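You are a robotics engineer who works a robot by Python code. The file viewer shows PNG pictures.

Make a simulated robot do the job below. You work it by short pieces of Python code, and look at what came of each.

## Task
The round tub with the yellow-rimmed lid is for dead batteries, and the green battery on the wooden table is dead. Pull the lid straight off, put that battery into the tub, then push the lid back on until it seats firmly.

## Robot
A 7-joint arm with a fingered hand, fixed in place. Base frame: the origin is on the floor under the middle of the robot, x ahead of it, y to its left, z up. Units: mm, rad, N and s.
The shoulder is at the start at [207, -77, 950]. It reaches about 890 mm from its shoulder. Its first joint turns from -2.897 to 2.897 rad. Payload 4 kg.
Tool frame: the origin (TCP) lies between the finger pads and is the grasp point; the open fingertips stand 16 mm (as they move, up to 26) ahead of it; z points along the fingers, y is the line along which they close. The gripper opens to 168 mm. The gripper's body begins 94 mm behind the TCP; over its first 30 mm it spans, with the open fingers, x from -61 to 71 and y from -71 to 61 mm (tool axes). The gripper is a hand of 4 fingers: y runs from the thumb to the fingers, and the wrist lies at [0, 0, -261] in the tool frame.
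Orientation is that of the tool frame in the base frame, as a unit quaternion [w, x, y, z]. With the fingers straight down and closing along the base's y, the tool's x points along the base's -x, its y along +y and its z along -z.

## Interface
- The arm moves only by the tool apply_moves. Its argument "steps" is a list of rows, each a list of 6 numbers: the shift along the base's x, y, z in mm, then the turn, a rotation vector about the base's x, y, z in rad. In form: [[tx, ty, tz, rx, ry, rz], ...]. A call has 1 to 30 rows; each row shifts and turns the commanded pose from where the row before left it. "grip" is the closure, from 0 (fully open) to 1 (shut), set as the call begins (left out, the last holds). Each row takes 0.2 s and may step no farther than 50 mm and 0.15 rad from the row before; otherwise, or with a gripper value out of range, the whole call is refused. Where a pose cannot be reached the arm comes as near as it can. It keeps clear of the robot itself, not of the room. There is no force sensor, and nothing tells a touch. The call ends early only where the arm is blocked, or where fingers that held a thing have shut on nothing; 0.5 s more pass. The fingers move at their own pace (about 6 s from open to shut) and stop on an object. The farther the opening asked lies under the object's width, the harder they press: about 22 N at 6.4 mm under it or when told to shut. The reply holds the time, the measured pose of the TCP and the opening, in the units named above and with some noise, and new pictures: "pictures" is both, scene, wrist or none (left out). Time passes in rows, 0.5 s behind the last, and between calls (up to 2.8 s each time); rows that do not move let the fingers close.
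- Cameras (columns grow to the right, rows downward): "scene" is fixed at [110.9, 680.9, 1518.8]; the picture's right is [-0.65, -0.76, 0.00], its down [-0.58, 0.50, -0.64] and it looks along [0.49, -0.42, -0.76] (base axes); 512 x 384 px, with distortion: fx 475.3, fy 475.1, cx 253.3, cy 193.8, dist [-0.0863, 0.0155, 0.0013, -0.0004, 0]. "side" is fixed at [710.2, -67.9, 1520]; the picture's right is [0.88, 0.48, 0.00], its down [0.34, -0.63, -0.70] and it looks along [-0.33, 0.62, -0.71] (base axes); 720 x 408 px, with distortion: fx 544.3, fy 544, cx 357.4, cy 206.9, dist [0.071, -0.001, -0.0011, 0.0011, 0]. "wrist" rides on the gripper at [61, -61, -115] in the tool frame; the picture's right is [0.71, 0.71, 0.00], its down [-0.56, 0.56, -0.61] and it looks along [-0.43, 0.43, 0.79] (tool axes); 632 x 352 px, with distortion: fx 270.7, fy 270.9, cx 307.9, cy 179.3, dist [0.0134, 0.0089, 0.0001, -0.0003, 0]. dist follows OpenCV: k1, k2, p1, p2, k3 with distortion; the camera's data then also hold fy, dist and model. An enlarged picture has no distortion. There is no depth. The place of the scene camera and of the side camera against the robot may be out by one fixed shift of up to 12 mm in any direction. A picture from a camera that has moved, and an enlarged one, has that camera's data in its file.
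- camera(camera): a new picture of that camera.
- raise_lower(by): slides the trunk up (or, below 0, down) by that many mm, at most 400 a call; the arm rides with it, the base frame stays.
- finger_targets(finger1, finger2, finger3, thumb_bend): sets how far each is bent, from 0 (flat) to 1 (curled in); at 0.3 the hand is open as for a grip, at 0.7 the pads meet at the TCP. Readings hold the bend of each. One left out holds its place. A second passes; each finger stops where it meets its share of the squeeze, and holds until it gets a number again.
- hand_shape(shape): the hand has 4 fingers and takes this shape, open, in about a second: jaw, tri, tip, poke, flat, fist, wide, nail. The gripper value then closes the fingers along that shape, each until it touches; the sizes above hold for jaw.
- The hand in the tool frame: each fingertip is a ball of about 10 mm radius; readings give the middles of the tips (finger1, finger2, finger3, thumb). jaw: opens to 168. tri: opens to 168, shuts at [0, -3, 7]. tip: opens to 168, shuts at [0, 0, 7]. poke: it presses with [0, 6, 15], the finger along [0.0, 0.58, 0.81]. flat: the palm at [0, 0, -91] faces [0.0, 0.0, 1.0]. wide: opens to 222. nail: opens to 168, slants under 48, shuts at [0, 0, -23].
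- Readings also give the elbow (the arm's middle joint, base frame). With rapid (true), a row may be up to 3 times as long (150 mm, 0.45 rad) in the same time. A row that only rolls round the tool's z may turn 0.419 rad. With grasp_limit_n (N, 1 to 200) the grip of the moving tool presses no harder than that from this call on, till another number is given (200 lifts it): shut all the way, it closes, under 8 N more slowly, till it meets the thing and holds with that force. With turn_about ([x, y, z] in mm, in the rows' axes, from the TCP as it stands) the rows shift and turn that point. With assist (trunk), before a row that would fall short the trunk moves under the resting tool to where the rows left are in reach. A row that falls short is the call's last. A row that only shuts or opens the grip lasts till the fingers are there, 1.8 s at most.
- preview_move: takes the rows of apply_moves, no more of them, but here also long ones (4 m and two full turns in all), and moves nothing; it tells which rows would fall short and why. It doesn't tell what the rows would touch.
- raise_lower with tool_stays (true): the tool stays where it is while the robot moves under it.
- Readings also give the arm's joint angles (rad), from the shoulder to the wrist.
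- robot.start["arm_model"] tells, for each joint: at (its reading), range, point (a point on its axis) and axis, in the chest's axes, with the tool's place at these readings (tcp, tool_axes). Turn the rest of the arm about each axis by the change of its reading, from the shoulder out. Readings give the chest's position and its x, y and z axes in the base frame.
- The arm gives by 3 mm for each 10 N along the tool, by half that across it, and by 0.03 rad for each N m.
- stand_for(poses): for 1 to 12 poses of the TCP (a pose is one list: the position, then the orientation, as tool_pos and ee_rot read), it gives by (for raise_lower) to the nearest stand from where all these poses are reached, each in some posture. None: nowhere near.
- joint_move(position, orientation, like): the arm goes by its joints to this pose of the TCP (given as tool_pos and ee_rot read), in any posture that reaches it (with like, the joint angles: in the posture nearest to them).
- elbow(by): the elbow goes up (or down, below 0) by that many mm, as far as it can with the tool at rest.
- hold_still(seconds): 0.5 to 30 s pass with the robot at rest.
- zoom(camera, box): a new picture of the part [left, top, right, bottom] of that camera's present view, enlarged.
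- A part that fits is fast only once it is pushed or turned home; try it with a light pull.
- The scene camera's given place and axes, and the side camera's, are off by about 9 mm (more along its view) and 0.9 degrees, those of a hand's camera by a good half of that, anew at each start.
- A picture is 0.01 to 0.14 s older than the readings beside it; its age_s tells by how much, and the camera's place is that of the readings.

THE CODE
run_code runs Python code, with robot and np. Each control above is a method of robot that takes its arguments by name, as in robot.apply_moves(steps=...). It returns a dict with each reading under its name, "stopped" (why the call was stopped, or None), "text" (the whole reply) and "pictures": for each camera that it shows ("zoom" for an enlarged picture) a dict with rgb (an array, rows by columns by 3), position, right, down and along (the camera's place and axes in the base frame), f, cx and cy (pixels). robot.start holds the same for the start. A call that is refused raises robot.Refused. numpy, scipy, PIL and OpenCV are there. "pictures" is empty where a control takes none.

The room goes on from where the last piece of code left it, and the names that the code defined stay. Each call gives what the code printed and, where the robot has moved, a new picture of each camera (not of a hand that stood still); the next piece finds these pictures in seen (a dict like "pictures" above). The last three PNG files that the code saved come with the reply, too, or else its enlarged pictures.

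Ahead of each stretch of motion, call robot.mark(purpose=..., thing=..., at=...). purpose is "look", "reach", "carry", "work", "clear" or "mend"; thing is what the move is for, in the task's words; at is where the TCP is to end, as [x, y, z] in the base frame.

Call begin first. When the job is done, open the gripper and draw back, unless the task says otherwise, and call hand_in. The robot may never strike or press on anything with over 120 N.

Request:
begin()

```text
The code runs in /workdir/runs/start0.
time_s: 0.0
tool_pos: [424.8, 83.3, 1068.3]
ee_rot: [0.0, 0.0, 1.0, 0.0]
finger_gap: 167.9
shape: jaw
bend: [0.3, 0.3, 0.3, 0.3]
fingertips: [[93.4, 0.3, 6.9], [0.3, 93.5, 6.8], [-93.2, 0.6, 6.1], [0.1, -92.4, 6.7]]
joint angles: [0.48, -1.0, -0.18, 1.752, -0.414, 1.569, -0.637]
elbow: [199.6, -83.6, 1294.4]
trunk travel left (down, up): [-514.0, 76.0]
chest position: [0.0, 0.6, 1029.6]
chest axes: [[1.0, 0.0, 0.0], [0.0, 1.0, 0.0], [0.0, 0.0, 1.0]]
at 0 s; pictures: scene, wrist, side
```

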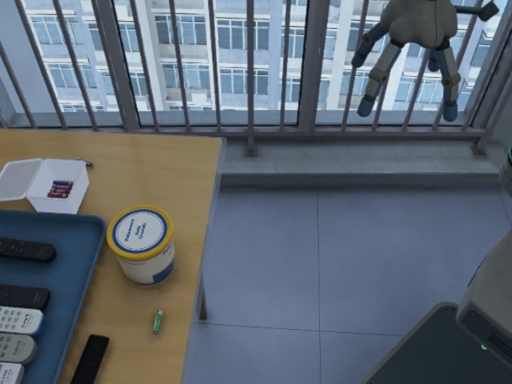

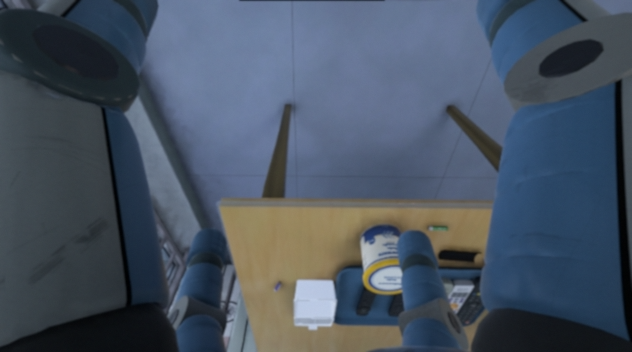

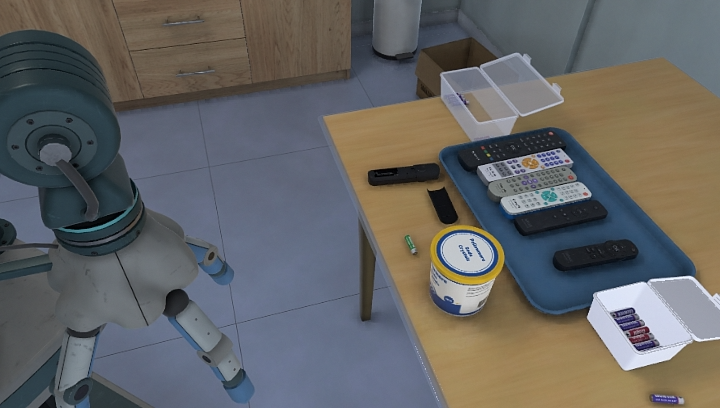

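```python
import json
print(robot.start.keys())
for k,v in robot.start.items():
    if k!='pictures': print(k, v)
for c,p in robot.start['pictures'].items():
    print(c,{k:(v if k!='rgb' else v.shape) for k,v in p.items()})
z1=robot.zoom(camera='scene',box=[90,190,210,350])
z2=robot.zoom(camera='side',box=[390,205,530,330])
z3=robot.zoom(camera='wrist',box=[340,200,480,310])
for z in (z1,z2,z3):
    print({k:(v if k!='rgb' else v.shape) for k,v in z['pictures']['zoom'].items()})
```

```text
dict_keys(['stopped', 'text', 'time_s', 'tool_pos', 'ee_rot', 'finger_gap', 'shape', 'bend', 'fingertips', 'joint angles', 'elbow', 'trunk travel left (down, up)', 'chest position', 'chest axes', 'pictures', 'arm_model'])
stopped None
text time_s: 0.0
tool_pos: [424.8, 83.3, 1068.3]
ee_rot: [0.0, 0.0, 1.0, 0.0]
finger_gap: 167.9
shape: jaw
bend: [0.3, 0.3, 0.3, 0.3]
fingertips: [[93.4, 0.3, 6.9], [0.3, 93.5, 6.8], [-93.2, 0.6, 6.1], [0.1, -92.4, 6.7]]
joint angles: [0.48, -1.0, -0.18, 1.752, -0.414, 1.569, -0.637]
elbow: [199.6, -83.6, 1294.4]
trunk travel left (down, up): [-514.0, 76.0]
chest position: [0.0, 0.6, 1029.6]
chest axes: [[1.0, 0.0, 0.0], [0.0, 1.0, 0.0], [0.0, 0.0, 1.0]]
time_s 0.0
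tool_pos [424.8, 83.3, 1068.3]
ee_rot [0.0, 0.0, 1.0, 0.0]
finger_gap 167.9
shape jaw
bend [0.3, 0.3, 0.3, 0.3]
fingertips [[93.4, 0.3, 6.9], [0.3, 93.5, 6.8], [-93.2, 0.6, 6.1], [0.1, -92.4, 6.7]]
joint angles [0.48, -1.0, -0.18, 1.752, -0.414, 1.569, -0.637]
elbow [199.6, -83.6, 1294.4]
trunk travel left (down, up) [-514.0, 76.0]
chest position [0.0, 0.6, 1029.6]
chest axes [[1.0, 0.0, 0.0], [0.0, 1.0, 0.0], [0.0, 0.0, 1.0]]
arm_model {'at': [0.47962, -0.99955, -0.18047, 1.75231, -0.41434, 1.56975, -0.63652], 'range': [[-2.86234, 2.86234], [-2.35619, 2.35619], [-1.46608, 2.05949], [0.03491, 2.56563], [-1.46608, 1.46608], [-2.00713, 2.00713], [-3.00197, 3.00197]], 'point': [[60.0, 0.0, -159.7], [207.3, -76.6, -79.7], [207.3, -76.6, 0.1], [197.1, -82.5, 264.5], [380.7, 22.6, 300.3], [425.2, 82.9, 300.2], [425.2, 82.9, 230.2]], 'axis': [[0.0, 0.0, -1.0], [0.0, 0.0, -1.0], [-0.4968, 0.8679, 0.0], [-0.4968, 0.8679, 0.0], [-0.0008, -0.0004, -1.0], [-0.8041, 0.5944, 0.0004], [-0.0002, 0.0004, -1.0]], 'slides': [False, False, False, False, False, False, False], 'tcp': [425.2, 83.0, 39.4], 'tool_axes': [[-1.0, 0.0, 0.0002], [0.0, 1.0, 0.0004], [-0.0002, 0.0004, -1.0]]}
scene {'position': array([ 110.9,  680.9, 1518.8]), 'right': array([-0.6517, -0.7585,  0.    ]), 'down': array([-0.5802,  0.4985, -0.6441]), 'along': array([ 0.4886, -0.4198, -0.7649]), 'f': 475.3, 'cx': 253.3, 'cy': 193.8, 'fy': 475.1, 'dist': array([-0.0863,  0.0155,  0.0013, -0.0004,  0.    ]), 'model': 'radial', 'age_s': 0.035, 'rgb': (384, 512, 3)}
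wrist {'position': array([ 364.2,   23.1, 1184.5]), 'right': array([-0.7073,  0.7069, -0.0009]), 'down': array([0.5574, 0.5585, 0.6144]), 'along': array([ 0.4348,  0.434 , -0.789 ]), 'f': 270.7, 'cx': 307.9, 'cy': 179.3, 'fy': 270.9, 'dist': array([ 0.0134,  0.0089,  0.0001, -0.0003,  0.    ]), 'model': 'radial', 'age_s': 0.044, 'rgb': (352, 632, 3)}
side {'position': array([ 710.2,  -67.9, 1520. ]), 'right': array([0.8784, 0.478 , 0.    ]), 'down': array([ 0.341 , -0.6267, -0.7007]), 'along': array([-0.3349,  0.6155, -0.7134]), 'f': 544.3, 'cx': 357.4, 'cy': 206.9, 'fy': 544.0, 'dist': array([ 0.071 , -0.001 , -0.0011,  0.0011,  0.    ]), 'model': 'radial', 'age_s': 0.034, 'rgb': (408, 720, 3)}
{'position': array([ 110.9,  680.9, 1518.8]), 'right': array([-0.6517, -0.7585,  0.    ]), 'down': array([-0.5802,  0.4985, -0.6441]), 'along': array([ 0.4886, -0.4198, -0.7649]), 'f': 1119.9, 'cx': 502.8, 'cy': 9.1, 'age_s': 0.035, 'rgb': (384, 512, 3)}
{'position': array([ 710.2,  -67.9, 1520. ]), 'right': array([0.8784, 0.478 , 0.    ]), 'down': array([ 0.341 , -0.6267, -0.7007]), 'along': array([-0.3349,  0.6155, -0.7134]), 'f': 1796.3, 'cx': 23.9, 'cy': 6.3, 'age_s': 0.034, 'rgb': (411, 720, 3)}
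{'position': array([ 364.2,   23.1, 1184.5]), 'right': array([-0.7073,  0.7069, -0.0009]), 'down': array([0.5574, 0.5585, 0.6144]), 'along': array([ 0.4348,  0.434 , -0.789 ]), 'f': 867.5, 'cx': -9.4, 'cy': -65.9, 'age_s': 0.044, 'rgb': (351, 632, 3)}
at 0 s; pictures: 002_zoom.png, 003_zoom.png, 004_zoom.png
```

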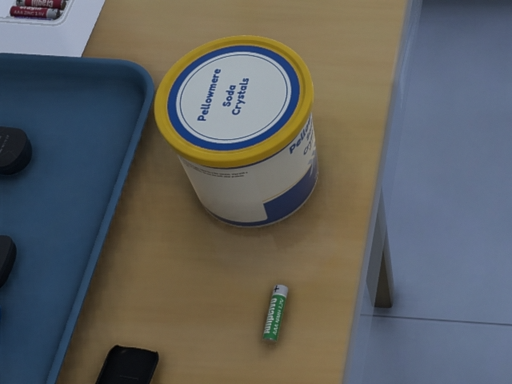

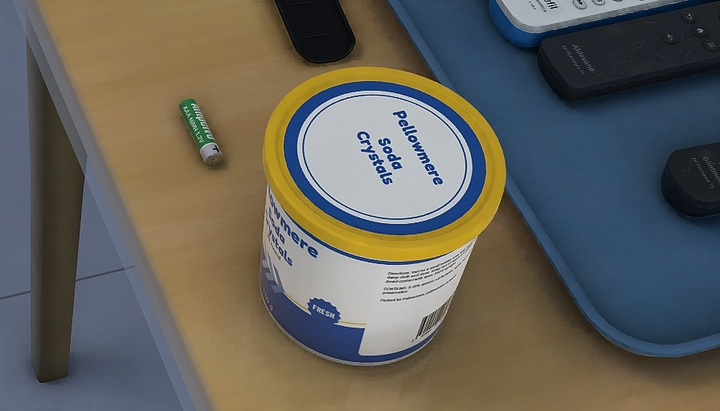

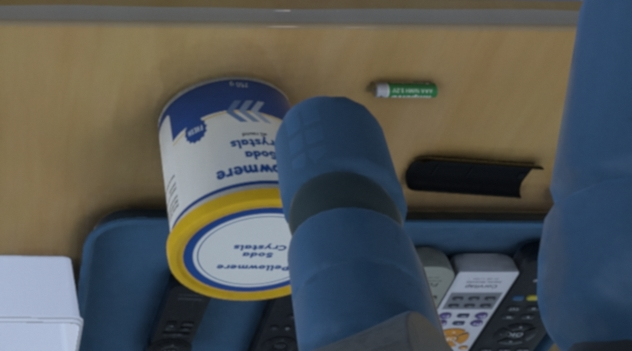

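```python
import cv2
from PIL import Image
from scipy.spatial.transform import Rotation as R
from scipy.optimize import least_squares
def ray(p,u,v):
    if 'dist' in p and p.get('dist') is not None:
        K=np.array([[p['f'],0,p['cx']],[0,p.get('fy',p['f']),p['cy']],[0,0,1]])
        x,y=cv2.undistortPoints(np.array([[[u,v]]],float),K,np.array(p['dist'],float))[0,0]
    else:
        x=(u-p['cx'])/p['f'];y=(v-p['cy'])/p['f']
    d=np.array(p['along'])+x*np.array(p['right'])+y*np.array(p['down'])
    return np.array(p['position'],float),d/np.linalg.norm(d)
def proj(p,P):
    P=np.atleast_2d(np.array(P,float))-np.array(p['position'])
    X=np.stack([P@p['right'],P@p['down'],P@p['along']],1)
    x=X[:,0]/X[:,2];y=X[:,1]/X[:,2]
    if p.get('dist') is not None:
        k1,k2,p1,p2,k3=p['dist'];r2=x*x+y*y;s=1+k1*r2+k2*r2**2+k3*r2**3
        x,y=x*s+2*p1*x*y+p2*(r2+2*x*x),y*s+p1*(r2+2*y*y)+2*p2*x*y
    return np.stack([p['cx']+p['f']*x,p['cy']+p.get('fy',p['f'])*y],1)
def onz(p,u,v,z):
    o,d=ray(p,u,v);return o+d*(z-o[2])/d[2]
def tri(obs):
    A=np.zeros((3,3));b=np.zeros(3);rs=[]
    for p,u,v in obs:
        o,d=ray(p,u,v);M=np.eye(3)-np.outer(d,d);A+=M;b+=M@o;rs.append((o,M))
    X=np.linalg.solve(A,b)
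    return X,[round(float(np.linalg.norm(M@(X-o))),2) for o,M in rs]
def zoom(c,box):
    return robot.zoom(camera=c,box=[int(b) for b in box])['pictures']['zoom']
def save(p,name,s=1):
    a=p['rgb'] if isinstance(p,dict) else p
    im=Image.fromarray(np.asarray(a).astype(np.uint8))
    if s!=1: im=im.resize((int(im.width*s),int(im.height*s)),Image.BICUBIC)
    im.save(name)
np.set_printoptions(precision=2,suppress=True)
Z1,Z2,Z3=[z['pictures']['zoom'] for z in (z1,z2,z3)]
print('bat +',tri([(Z1,282,288),(Z2,213,159),(Z3,374,90)]))
print('bat -',tri([(Z1,270,339),(Z2,188,103),(Z3,437,90)]))
print('lid',tri([(Z1,234,93),(Z2,385,157)]))
ts=zoom('scene',[95,200,190,290]);td=zoom('side',[415,220,520,322])
bs=zoom('scene',[115,290,200,354]);bd=zoom('side',[350,210,470,278])
save(ts,'ts.png',2);save(td,'td.png',2)
```

```text
bat + (array([501.36, 554.47, 750.61]), [5.47, 11.19, 6.95])
bat - (array([470.91, 583.77, 753.07]), [5.74, 10.77, 6.04])
lid (array([601.35, 512.2 , 847.17]), [6.44, 6.44])
at 0 s; pictures: ts.png, td.png
```

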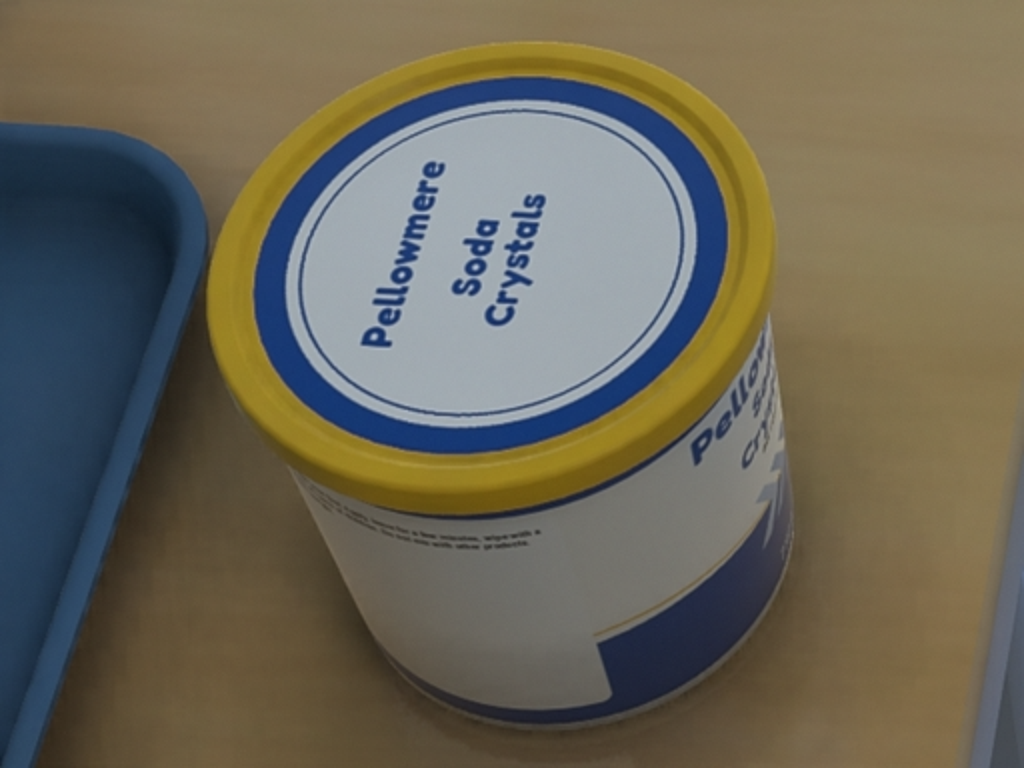

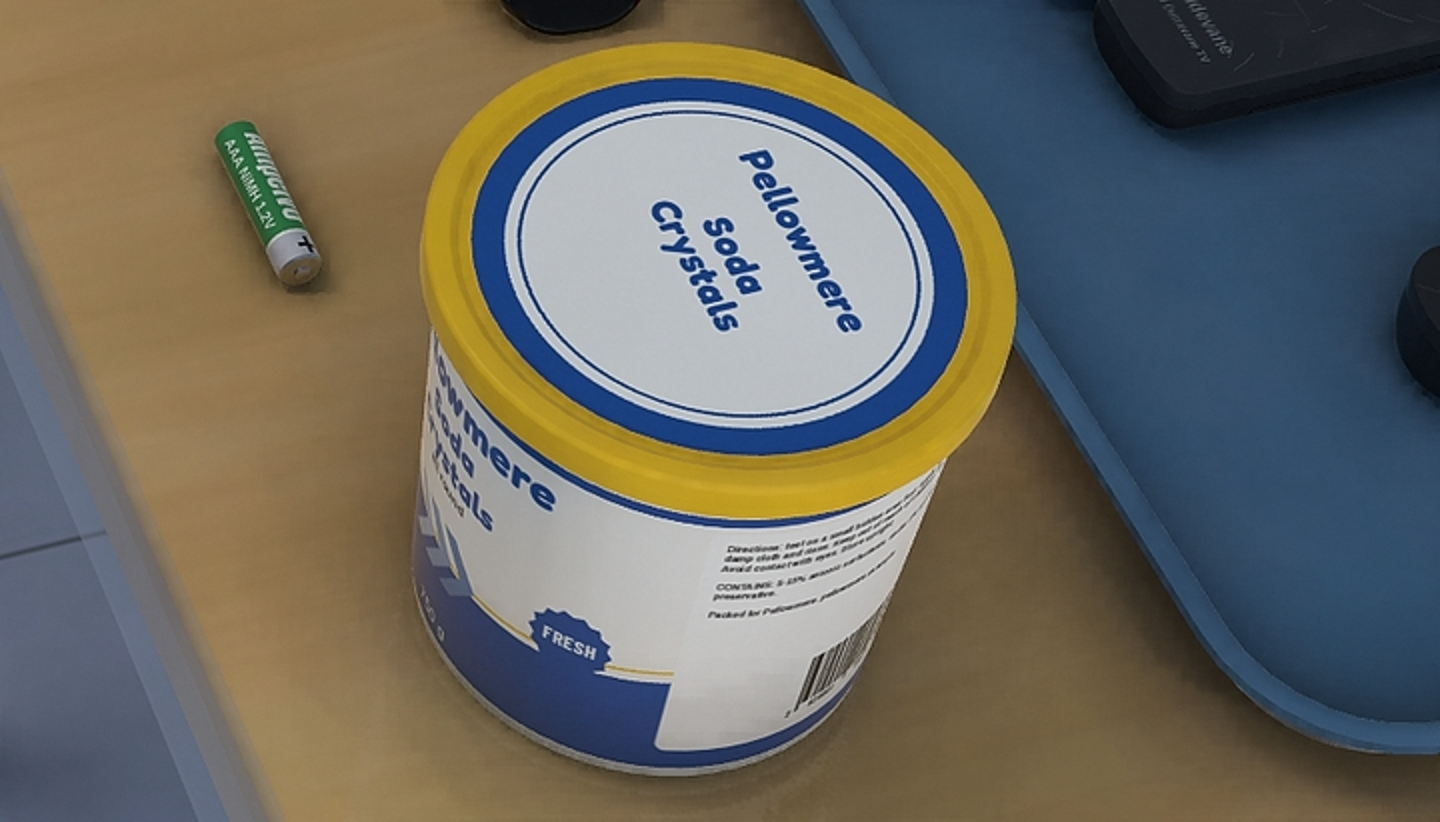

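```python
hs=zoom('scene',[335,20,475,125]);hd=zoom('side',[30,235,300,408]);cw=zoom('wrist',[200,190,400,340])
save(hs,'hs.png',2);save(hd,'hd.png',2);save(cw,'cw.png',2)
def Rq(q): return R.from_quat([q[1],q[2],q[3],q[0]])
def tips(r): return np.array(r['tool_pos'])+Rq(r['ee_rot']).apply(np.array(r['fingertips']))
T0=tips(robot.start);print(T0)
print(proj(hs,T0)*2);print(proj(hd,T0)*2);print(proj(cw,T0)*2)
```

```text
[[ 331.4   83.6 1061.4]
 [ 424.5  176.8 1061.5]
 [ 518.    83.9 1062.2]
 [ 424.7   -9.1 1061.6]]
[[873.31 637.93]
 [253.8  608.1 ]
 [206.57 258.14]
 [759.5  284.51]]
[[ 382.75  330.49]
 [1013.8   187.81]
 [1104.93  729.16]
 [ 357.59  930.01]]
[[1441.39 -753.59]
 [1112.72  244.39]
 [ 226.78  249.18]
 [ -95.53 -748.3 ]]
at 0 s; pictures: hs.png, hd.png, cw.png
```

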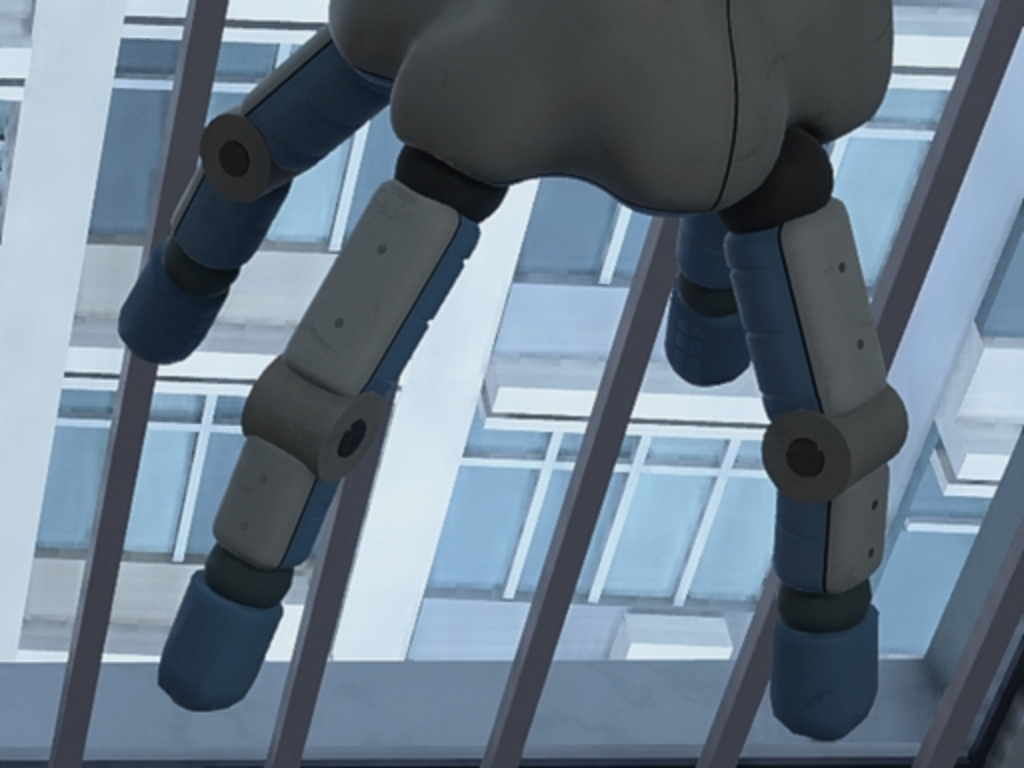

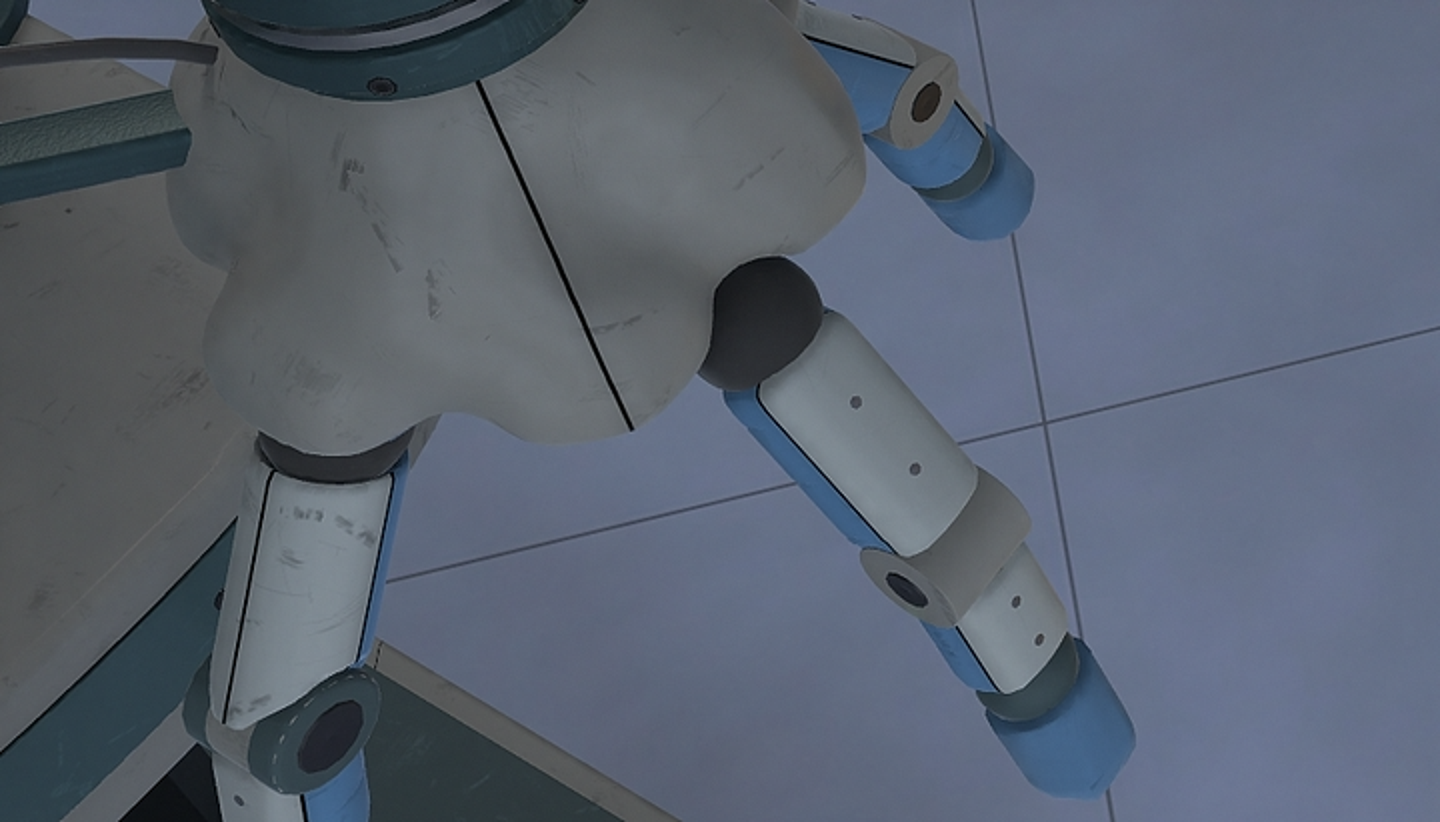

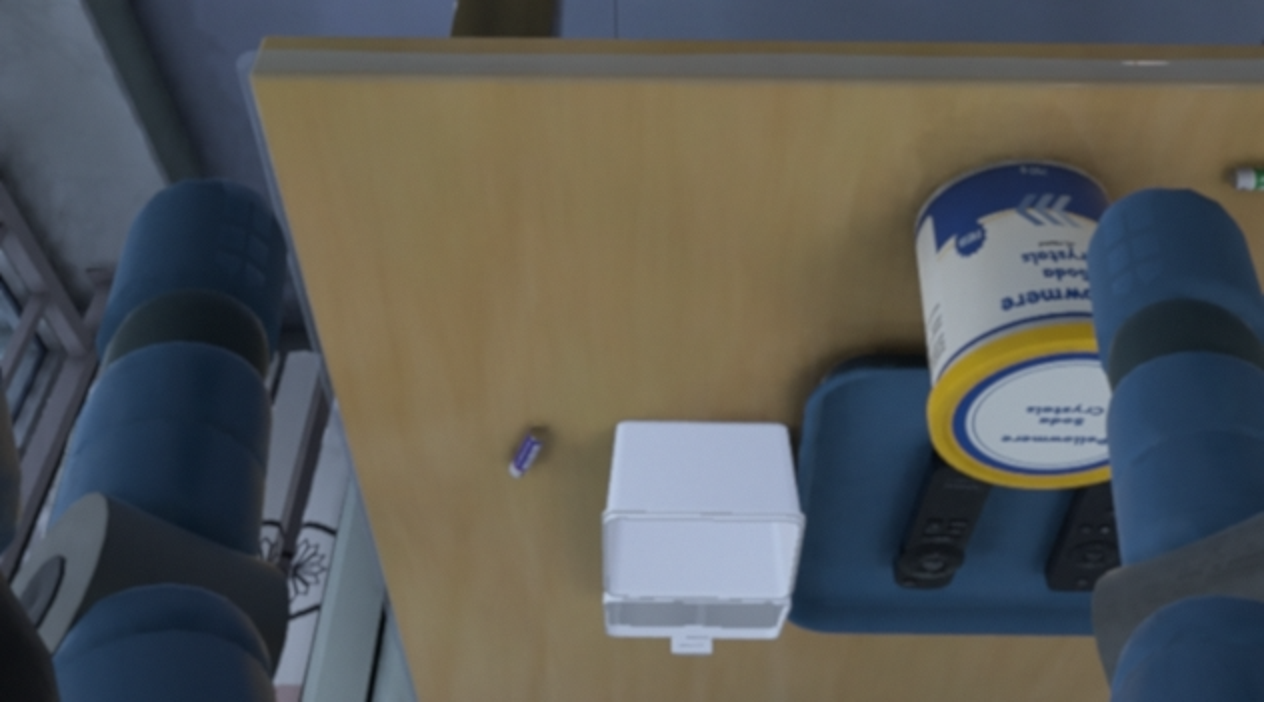

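```python
for P in ([601,512,845],[585,500,845],[570,490,845],[486,569,735],[680,400,765]):
    print(P, robot.stand_for(poses=[P+[0,0,1,0]])['text'])
print(robot.preview_move(steps=[[601-424.8,512-83.3,845-1068.3,0,0,0]])['text'])
a=zoom('scene',[0,120,130,225]);b=zoom('side',[560,265,720,408]);c=zoom('wrist',[255,260,365,335])
save(a,'a.png',2);save(b,'b.png',2);save(c,'c.png',2)
BA_,BB_,BC_=a,b,c
```

```text
[601, 512, 845] by: None
[585, 500, 845] by: None
[570, 490, 845] by: None
[486, 569, 735] by: None
[680, 400, 765] by: None
would fall short: row 1 (row 1: the arm can't take that pose from this posture; short by 40.0 mm and 0.0 rad; no clear posture reaches the last pose from here; it does with the tool turned by [0.192, -0.192, 0.0] rad about the base axes; with assist the robot looks for a place from which the rows are in reach)
fingertips at the last pose, as now bent (base frame): [[508.0, 512.0, 839.0], [601.0, 605.0, 839.0], [694.0, 512.0, 839.0], [601.0, 419.0, 839.0]]
at 0 s; pictures: scene, wrist, side, a.png, b.png, c.png
```

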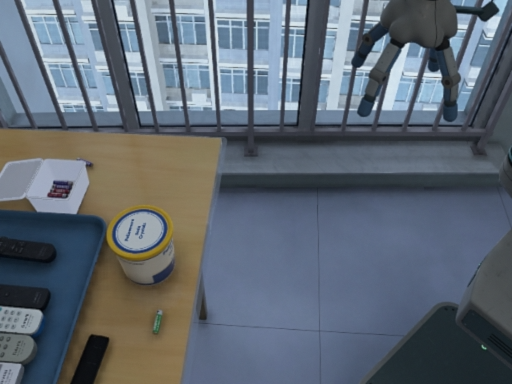

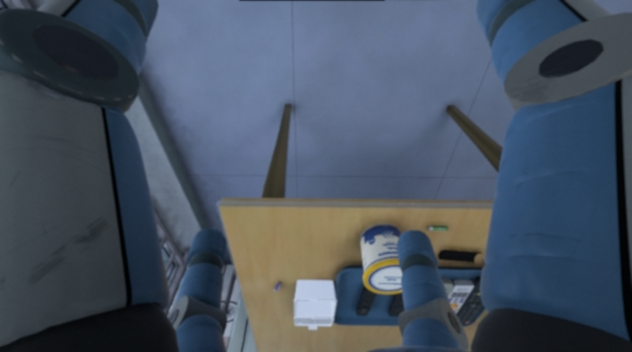

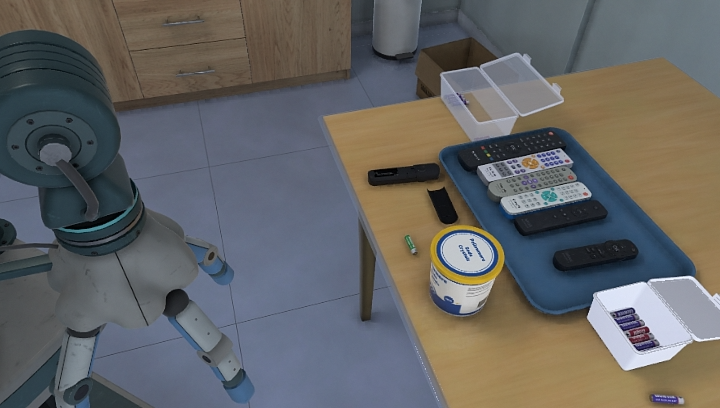

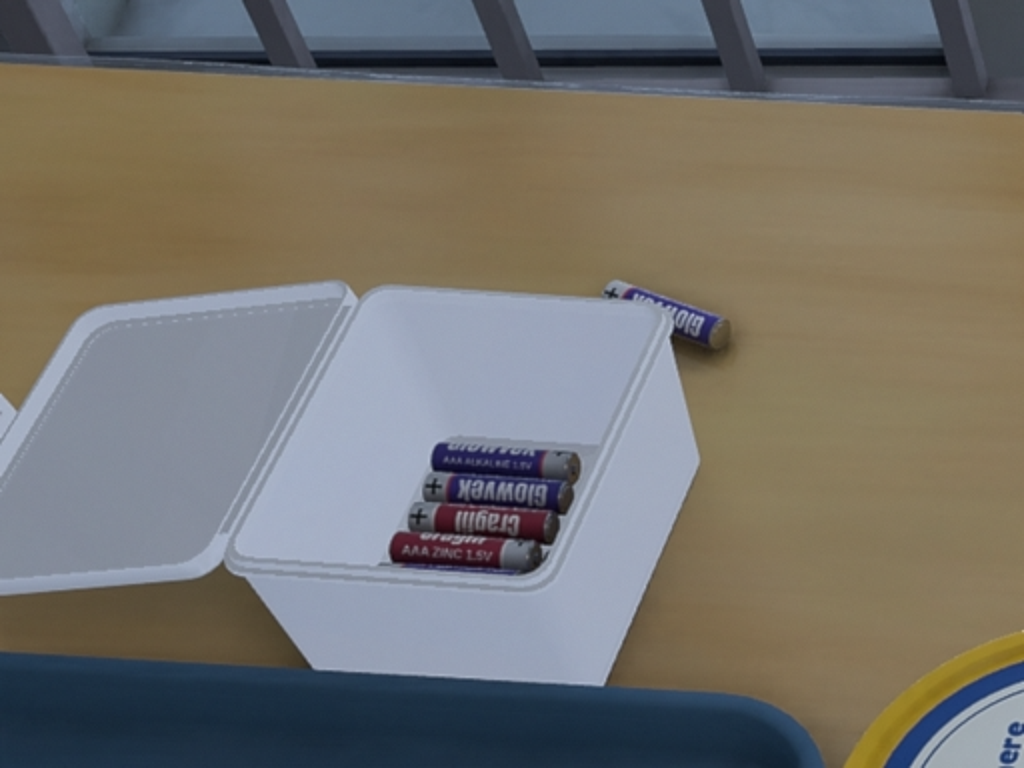

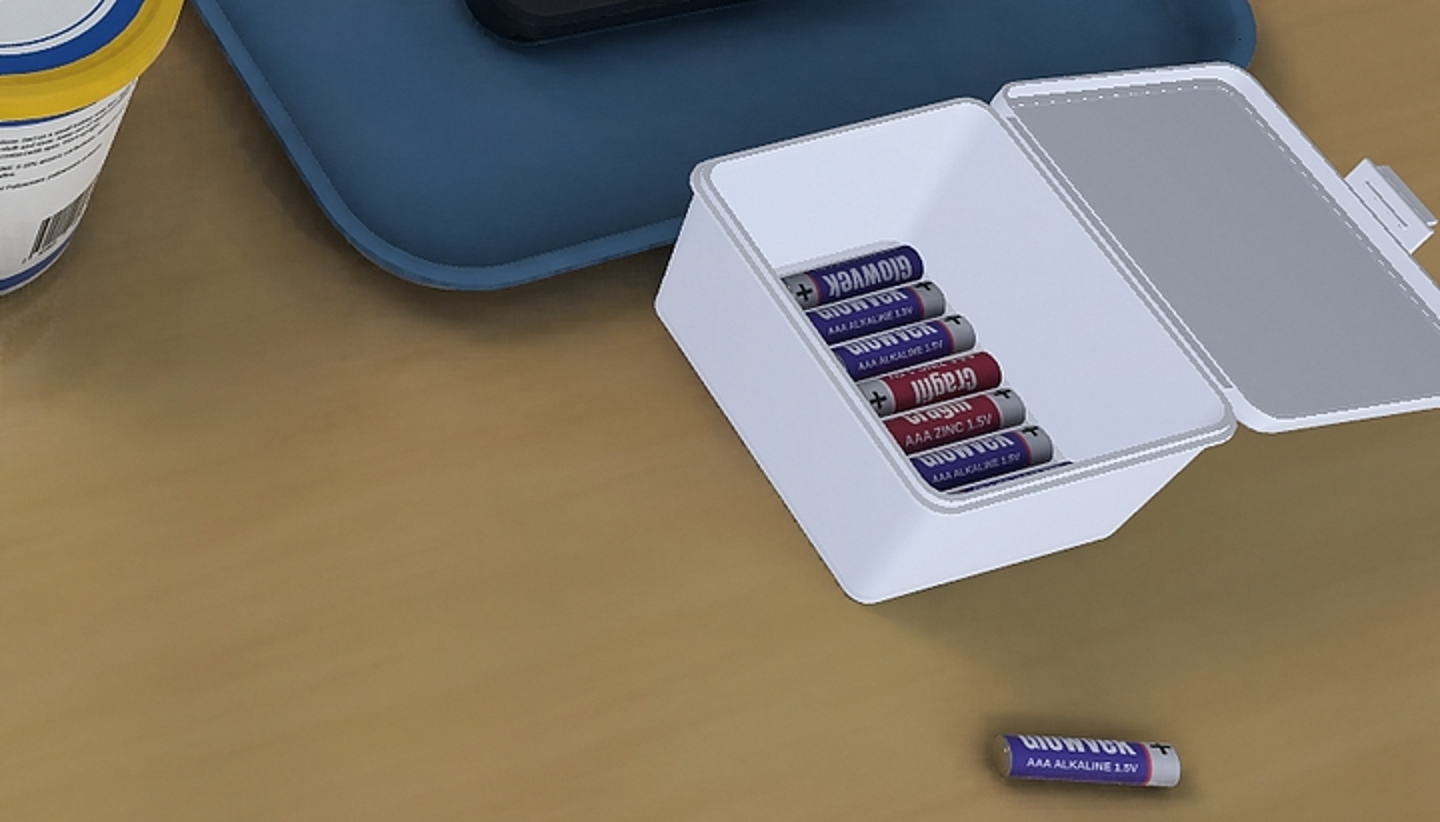

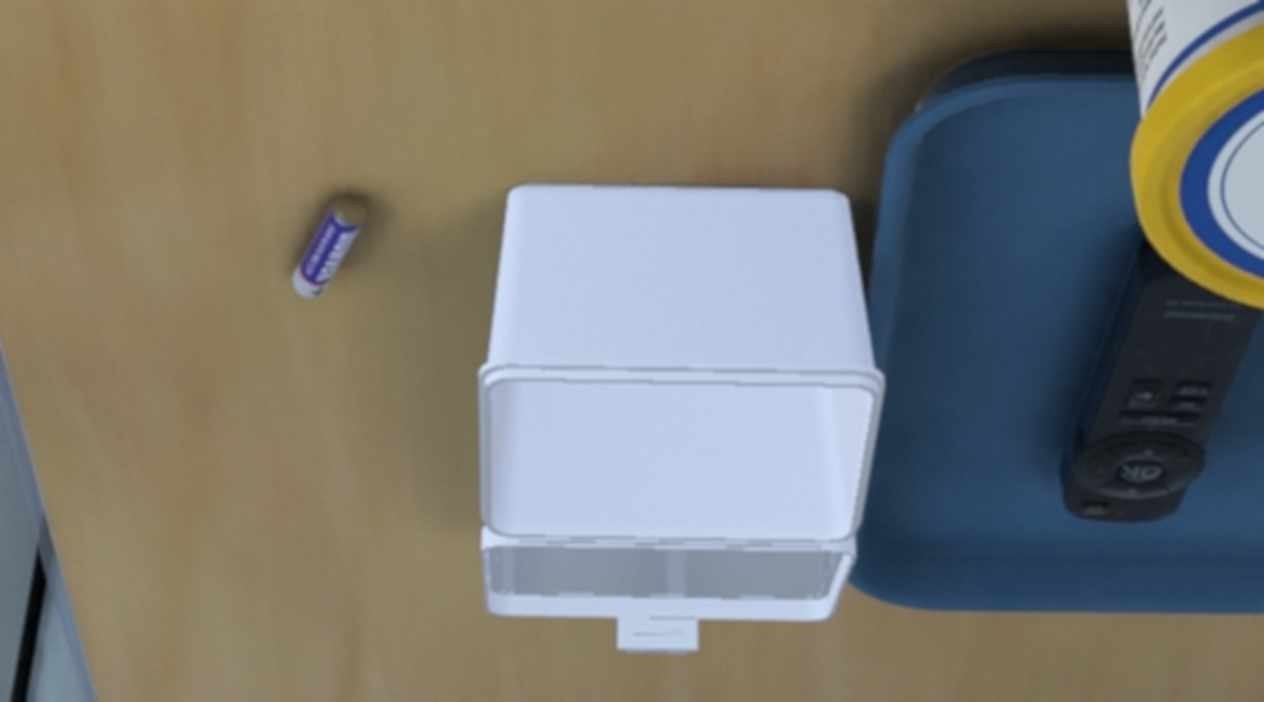

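```python
S0=robot.start['pictures']
for c,u,v in [('scene',320,331),('side',235,324),('side',208,166),('wrist',295,176),('wrist',444,177)]:
    print(c,onz(S0[c],u,v,0))
a=zoom('scene',[280,300,365,364]);b=zoom('side',[175,290,295,358]);c=zoom('wrist',[270,130,470,240])
FA,FB,FC=a,b,c
def mosaic(ps,name):
    ims=[np.asarray(p['rgb'] if isinstance(p,dict) else p) for p in ps];H=max(i.shape[0] for i in ims)
    save(np.concatenate([np.pad(i,((0,H-i.shape[0]),(0,0),(0,0))) for i in ims],1),name)
mosaic([a,b,c],'a.png')
bw=zoom('wrist',[390,200,495,260]);lw=zoom('wrist',[335,235,440,300])
save(bs,'b.png',2);save(lw,'c.png',2)
```

```text
scene [473.71  71.58   0.  ]
side [-96.72 591.2   -0.  ]
side [-670.09 1154.8     0.  ]
wrist [1050.88  608.35    0.  ]
wrist [ 477.02 1190.87    0.  ]
at 0 s; pictures: a.png, b.png, c.png
```

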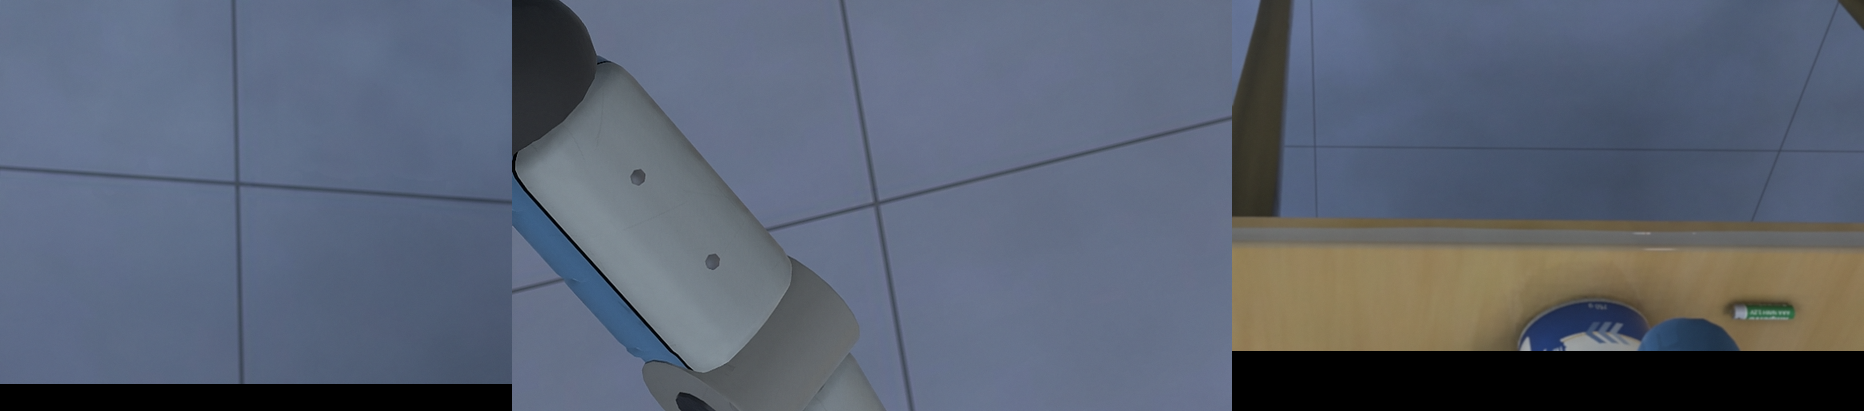

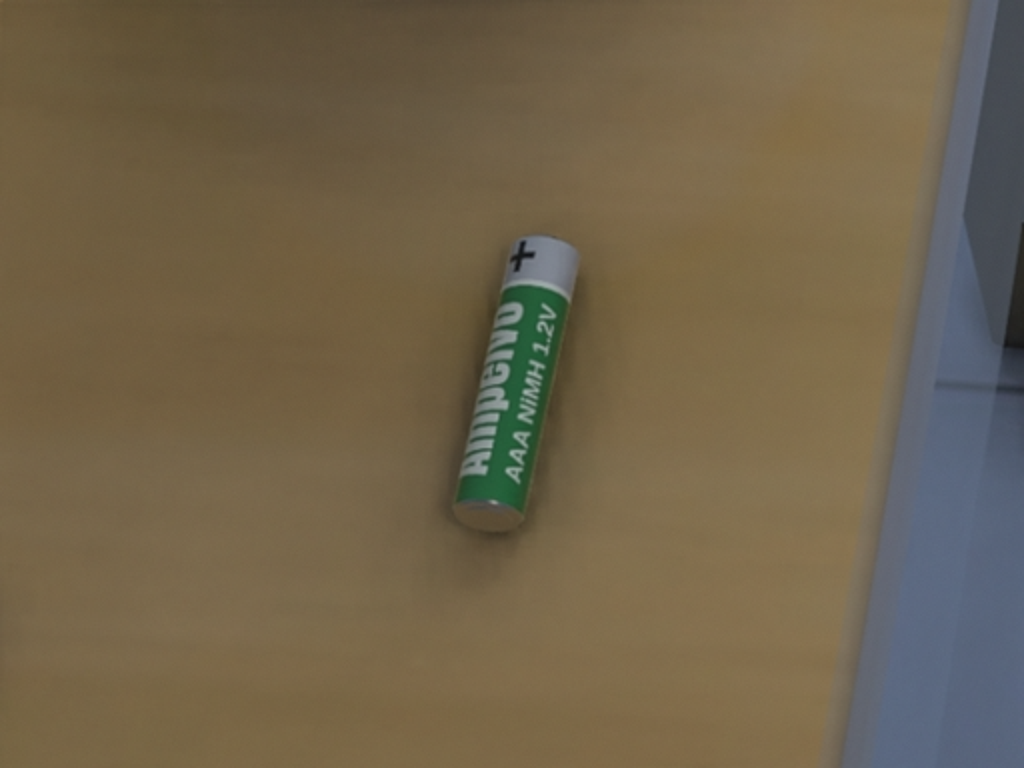

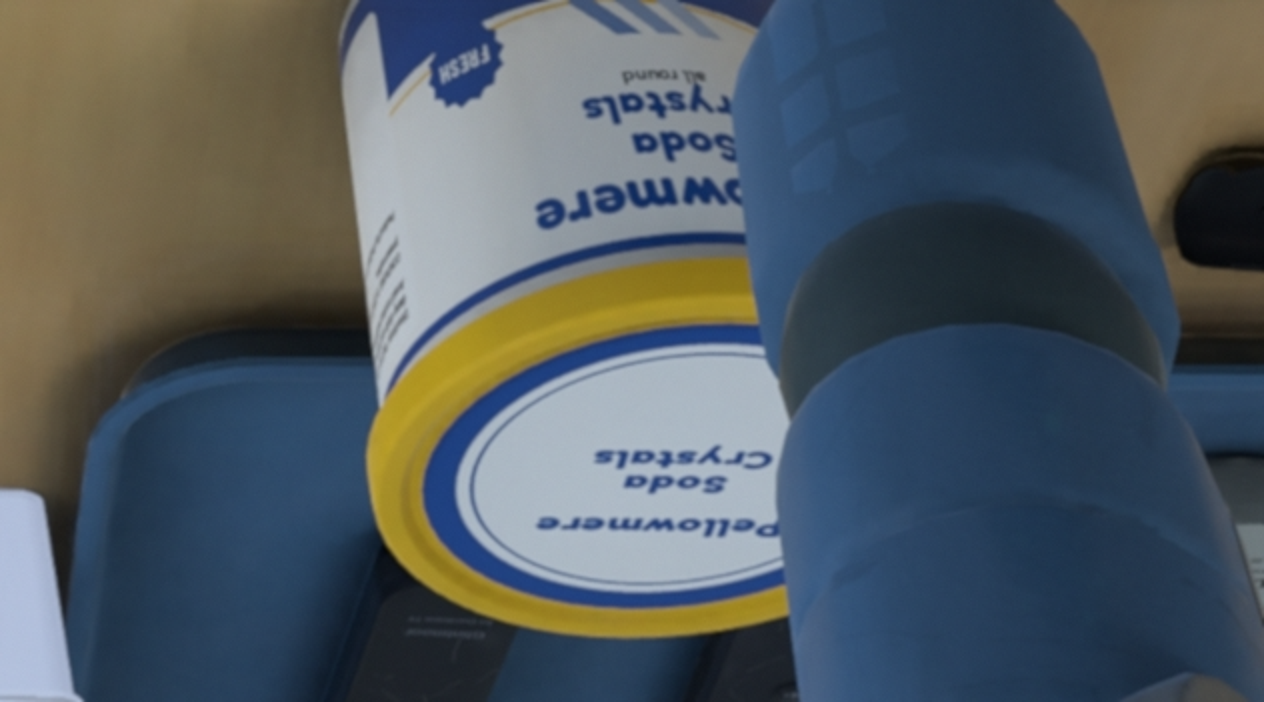

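```python
def h(u,v): return ((u-0.5)/2,(v-0.5)/2)
OBS={
 'pm':[('scene',BA_,*h(720,334)),('side',BB_,*h(1003,757)),('wrist',BC_,*h(348,211))],
 'pp':[('scene',BA_,*h(613,293)),('side',BB_,*h(1161,748))],
 'P':[('scene',ts,*h(375,338)),('side',td,*h(757,160))],
 'e':[('scene',ts,*h(434,170)),('side',td,*h(848,321)),('wrist',lw,*h(550,523))],
 'C':[('scene',ts,*h(500,316)),('side',td,*h(665,212)),('wrist',lw,*h(757,460))],
 's':[('scene',ts,*h(535,202)),('side',td,*h(728,323)),('wrist',lw,*h(605,457))],
 'fresh':[('side',td,*h(569,645)),('wrist',lw,*h(465,63))],
 'e2':[('side',td,*h(540,496)),('wrist',lw,*h(550,214))],
 'g+':[('scene',bs,*h(522,256)),('side',td,*h(306,245))],
 'gm':[('scene',bs,*h(488,516)),('side',td,*h(235,139)),('wrist',Z3,436,90)],
 'gp':[('scene',bs,*h(546,252)),('side',td,*h(299,268)),('wrist',Z3,375,90)],
 'B1':[('scene',BA_,*h(668,308)),('side',BB_,*h(945,506)),('wrist',BC_,*h(485,372))],
 'B2':[('scene',BA_,*h(545,583)),('side',BB_,*h(698,163)),('wrist',BC_,*h(880,377))],
}
KNOWN=[('scene',hs,*h(824,690),T0[0],2),('scene',hs,*h(208,662),T0[1],2),('scene',hs,*h(160,322),T0[2],2),('scene',hs,*h(708,345),T0[3],2),
       ('side',hd,*h(985,190),T0[1],2),('side',hd,*h(1075,738),T0[2],2)]
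GRID=[('scene',FA,238,183.5,0,0),('side',FB,877-512,203,0,1),('side',S0['side'],208,166,0,2),('wrist',FC,1315-1232,146.5,1,0),('wrist',FC,1780-1232,151,1,1)]
CI={'scene':0,'side':1,'wrist':2}
def corr(c,p,X=None):
    X=CAL if X is None else X
    x=X[6*CI[c]:6*CI[c]+6]
    M=np.stack([p['right'],p['down'],p['along']],1)
    M2=M@R.from_rotvec(x[3:]).as_matrix()
    q=dict(p);q['position']=np.array(p['position'])+M@x[:3];q['right'],q['down'],q['along']=M2.T
    return q
def perr(p,u,v,P):
    o,d=ray(p,u,v);w=P-o;return w-d*(w@d)
def resid(X):
    r=[]
    for k,ob in OBS.items():
        oo=[(corr(c,p,X),u,v) for c,p,u,v in ob];P,_=tri(oo)
        s=1.0 if k[0]=='B' else 0.5
        for q,u,v in oo: r+=list(perr(q,u,v,P)/s)
    for c,p,u,v,P,s in KNOWN: r+=list(perr(corr(c,p,X),u,v,P)/s)
    gx,gy,th,L=X[18:22]
    for c,p,u,v,i,j in GRID:
        P=np.array([gx+L*(i*np.cos(th)-j*np.sin(th)),gy+L*(i*np.sin(th)+j*np.cos(th)),0])
        r+=list(perr(corr(c,p,X),u,v,P)/2.0)
    for i,(st,sr) in enumerate([(9,0.011),(9,0.011),(3,0.006)]):
        r+=list(X[6*i:6*i+3]/st)+list(X[6*i+3:6*i+6]/sr)
    return np.array(r)
X0=np.r_[np.zeros(18),473,50,np.pi/4,800]
sol=least_squares(resid,X0,x_scale=np.r_[[1,1,1,.001,.001,.001]*3,1,1,.001,1]);CAL=sol.x
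print(sol.cost);print(CAL[:18].reshape(3,6)*[1,1,1,1000,1000,1000],CAL[18:])
for k,ob in OBS.items(): print(k,*tri([(corr(c,p),u,v) for c,p,u,v in ob]))
for c,p,u,v,P,s in KNOWN: print(perr(corr(c,p),u,v,P))
```

```text
24.543915249314363
[[ 3.64  2.67 -8.1  19.15  4.15  5.04]
 [-3.46 -0.67 -4.49  3.25 16.84 -0.1 ]
 [-2.58  0.81 12.2  -2.37 -3.97 -6.74]] [488.81  45.19   0.78 801.61]
pm [919.25 462.25 755.51] [0.31, 0.38, 0.48]
pp [953.19 480.7  760.08] [0.15, 0.15]
P [606.16 535.44 858.92] [0.19, 0.19]
e [635.71 503.69 859.19] [0.06, 0.12, 0.07]
C [594.65 513.36 858.9 ] [0.2, 0.12, 0.28]
s [615.02 492.3  858.93] [0.31, 0.28, 0.11]
fresh [605.92 455.86 791.17] [0.1, 0.1]
e2 [594.42 454.47 834.47] [0.16, 0.16]
g+ [509.37 552.5  759.91] [0.12, 0.12]
gm [479.86 578.73 755.19] [0.35, 0.81, 1.01]
gp [509.7  548.69 755.86] [0.11, 0.14, 0.09]
B1 [880.72 485.3  811.26] [0.79, 1.2, 0.52]
B2 [804.17 562.92 811.84] [0.78, 1.56, 0.96]
[ 0.9   0.92 -0.75]
[-0.45  0.31 -0.65]
[-0.38 -0.04 -0.29]
[ 0.46  0.62 -0.61]
[ 1.28 -0.93 -1.3 ]
[ 1.08  0.77 -0.19]
at 0 s; pictures: none, as the robot has not moved
```

```python
KNOWN+= [('wrist',cw,*h(1162,258),T0[1],2),('wrist',cw,*h(208,252),T0[2],2)]
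PRI=[([7,7,14],0.012),([7,7,14],0.012),([3,3,8],0.006)]
def resid(X):
    r=[]
    for k,ob in OBS.items():
        oo=[(corr(c,p,X),u,v) for c,p,u,v in ob];P,_=tri(oo)
        s=1.5 if k[0]=='B' else 0.5
        for q,u,v in oo: r+=list(perr(q,u,v,P)/s)
    for c,p,u,v,P,s in KNOWN: r+=list(perr(corr(c,p,X),u,v,P)/s)
    gx,gy,th,L=X[18:22]
    for c,p,u,v,i,j in GRID:
        P=np.array([gx+L*(i*np.cos(th)-j*np.sin(th)),gy+L*(i*np.sin(th)+j*np.cos(th)),0])
        r+=list(perr(corr(c,p,X),u,v,P)/2.0)
    for i,(st,sr) in enumerate(PRI):
        r+=list(X[6*i:6*i+3]/np.array(st))+list(X[6*i+3:6*i+6]/sr)
    return np.array(r)
XS=np.r_[[1,1,1,.001,.001,.001]*3,1,1,.001,1]
sol=least_squares(resid,CAL,x_scale=XS);CAL=sol.x
print(sol.cost);print(CAL[:18].reshape(3,6)*[1,1,1,1000,1000,1000],CAL[18:])
PT={k:tri([(corr(c,p),u,v) for c,p,u,v in ob])[0] for k,ob in OBS.items()};print(PT)
def rectify(p,c,z,half=75,s=5):
    g=np.arange(-half*s,half*s)/s;X,Y=np.meshgrid(c[0]+g,c[1]-g)
    uv=proj(p,np.stack([X.ravel(),Y.ravel(),np.full(X.size,z)],1)).astype(np.float32)
    return cv2.remap(np.asarray(p['rgb']),uv[:,0].reshape(X.shape),uv[:,1].reshape(X.shape),cv2.INTER_LINEAR)
def fitcirc(P):
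    A=np.c_[2*P[:,:2],np.ones(len(P))];x=np.linalg.lstsq(A,(P[:,:2]**2).sum(1),rcond=None)[0]
    r=np.sqrt(x[2]+x[0]**2+x[1]**2);return x[:2],r,np.std(np.linalg.norm(P[:,:2]-x[:2],axis=1)-r)
def yellow(p):
    hsv=cv2.cvtColor(np.asarray(p['rgb']),cv2.COLOR_RGB2HSV)
    return ((hsv[...,0]>18)&(hsv[...,0]<35)&(hsv[...,1]>165)).astype(np.uint8)
def blue(p):
    a=np.asarray(p['rgb']).astype(int);return ((a[...,2]-a[...,0]>0)).astype(np.uint8)
zl=PT['C'][2]
for c,p in (('scene',ts),('side',td)):
    q=corr(c,p);m=yellow(p)
    cs,hi=cv2.findContours(m,cv2.RETR_CCOMP,cv2.CHAIN_APPROX_NONE);cs=sorted(cs,key=cv2.contourArea)[::-1]
    P=np.array([onz(q,u,v,zl) for u,v in cs[1][:,0]]);print(c,fitcirc(P))
def circ(c,r,z,n=180):
    t=np.linspace(0,2*np.pi,n);return np.stack([c[0]+r*np.cos(t),c[1]+r*np.sin(t),np.full(n,z)],1)
def overlay(q,curves,s=2):
    im=cv2.resize(np.asarray(q['rgb']),None,fx=s,fy=s,interpolation=cv2.INTER_CUBIC)
    cols=[(255,0,0),(0,255,0),(255,0,255),(0,255,255),(255,255,255),(255,128,0)]
    for i,C in enumerate(curves):
        for u,v in proj(q,C)*s+(s-1)/2:
            if abs(u)<1e4 and abs(v)<1e4: cv2.circle(im,(int(round(u)),int(round(v))),1,cols[i%6],-1)
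    return im
LC=fitcirc(P)[0]
cv_=[circ(LC,54.5,zl+1),circ(LC,54.5,zl-10),circ(LC,46,750)]
save(overlay(corr('scene',ts),cv_),'a.png');save(overlay(corr('side',td),cv_),'b.png');save(overlay(corr('wrist',lw),cv_),'c.png')
```

```text
13.273922864249304
[[ 4.05  0.71 -5.9  16.77  4.    4.94]
 [-3.86  0.45 -1.21  3.72 17.35 -0.49]
 [-1.79  1.71 15.37 -1.57 -3.75 -6.54]] [488.09  46.69   0.78 800.27]
{'pm': array([917.62, 462.14, 755.3 ]), 'pp': array([951.54, 480.45, 759.96]), 'P': array([605.79, 534.68, 858.84]), 'e': array([635.2 , 503.04, 858.98]), 'C': array([594.34, 512.64, 858.71]), 's': array([614.59, 491.67, 858.74]), 'fresh': array([605.52, 455.49, 791.24]), 'e2': array([594.07, 454.04, 834.38]), 'g+': array([509.29, 551.85, 759.96]), 'gm': array([480.02, 577.98, 755.25]), 'gp': array([509.73, 548.03, 755.96]), 'B1': array([879.23, 485.02, 810.94]), 'B2': array([803.04, 562.31, 811.56])}
scene (array([607.98, 506.02]), np.float64(49.19882083556361), np.float64(0.15721029039112605))
side (array([607.48, 506.41]), np.float64(48.98124292819863), np.float64(0.14524127630102415))
at 0 s; pictures: a.png, b.png, c.png
```

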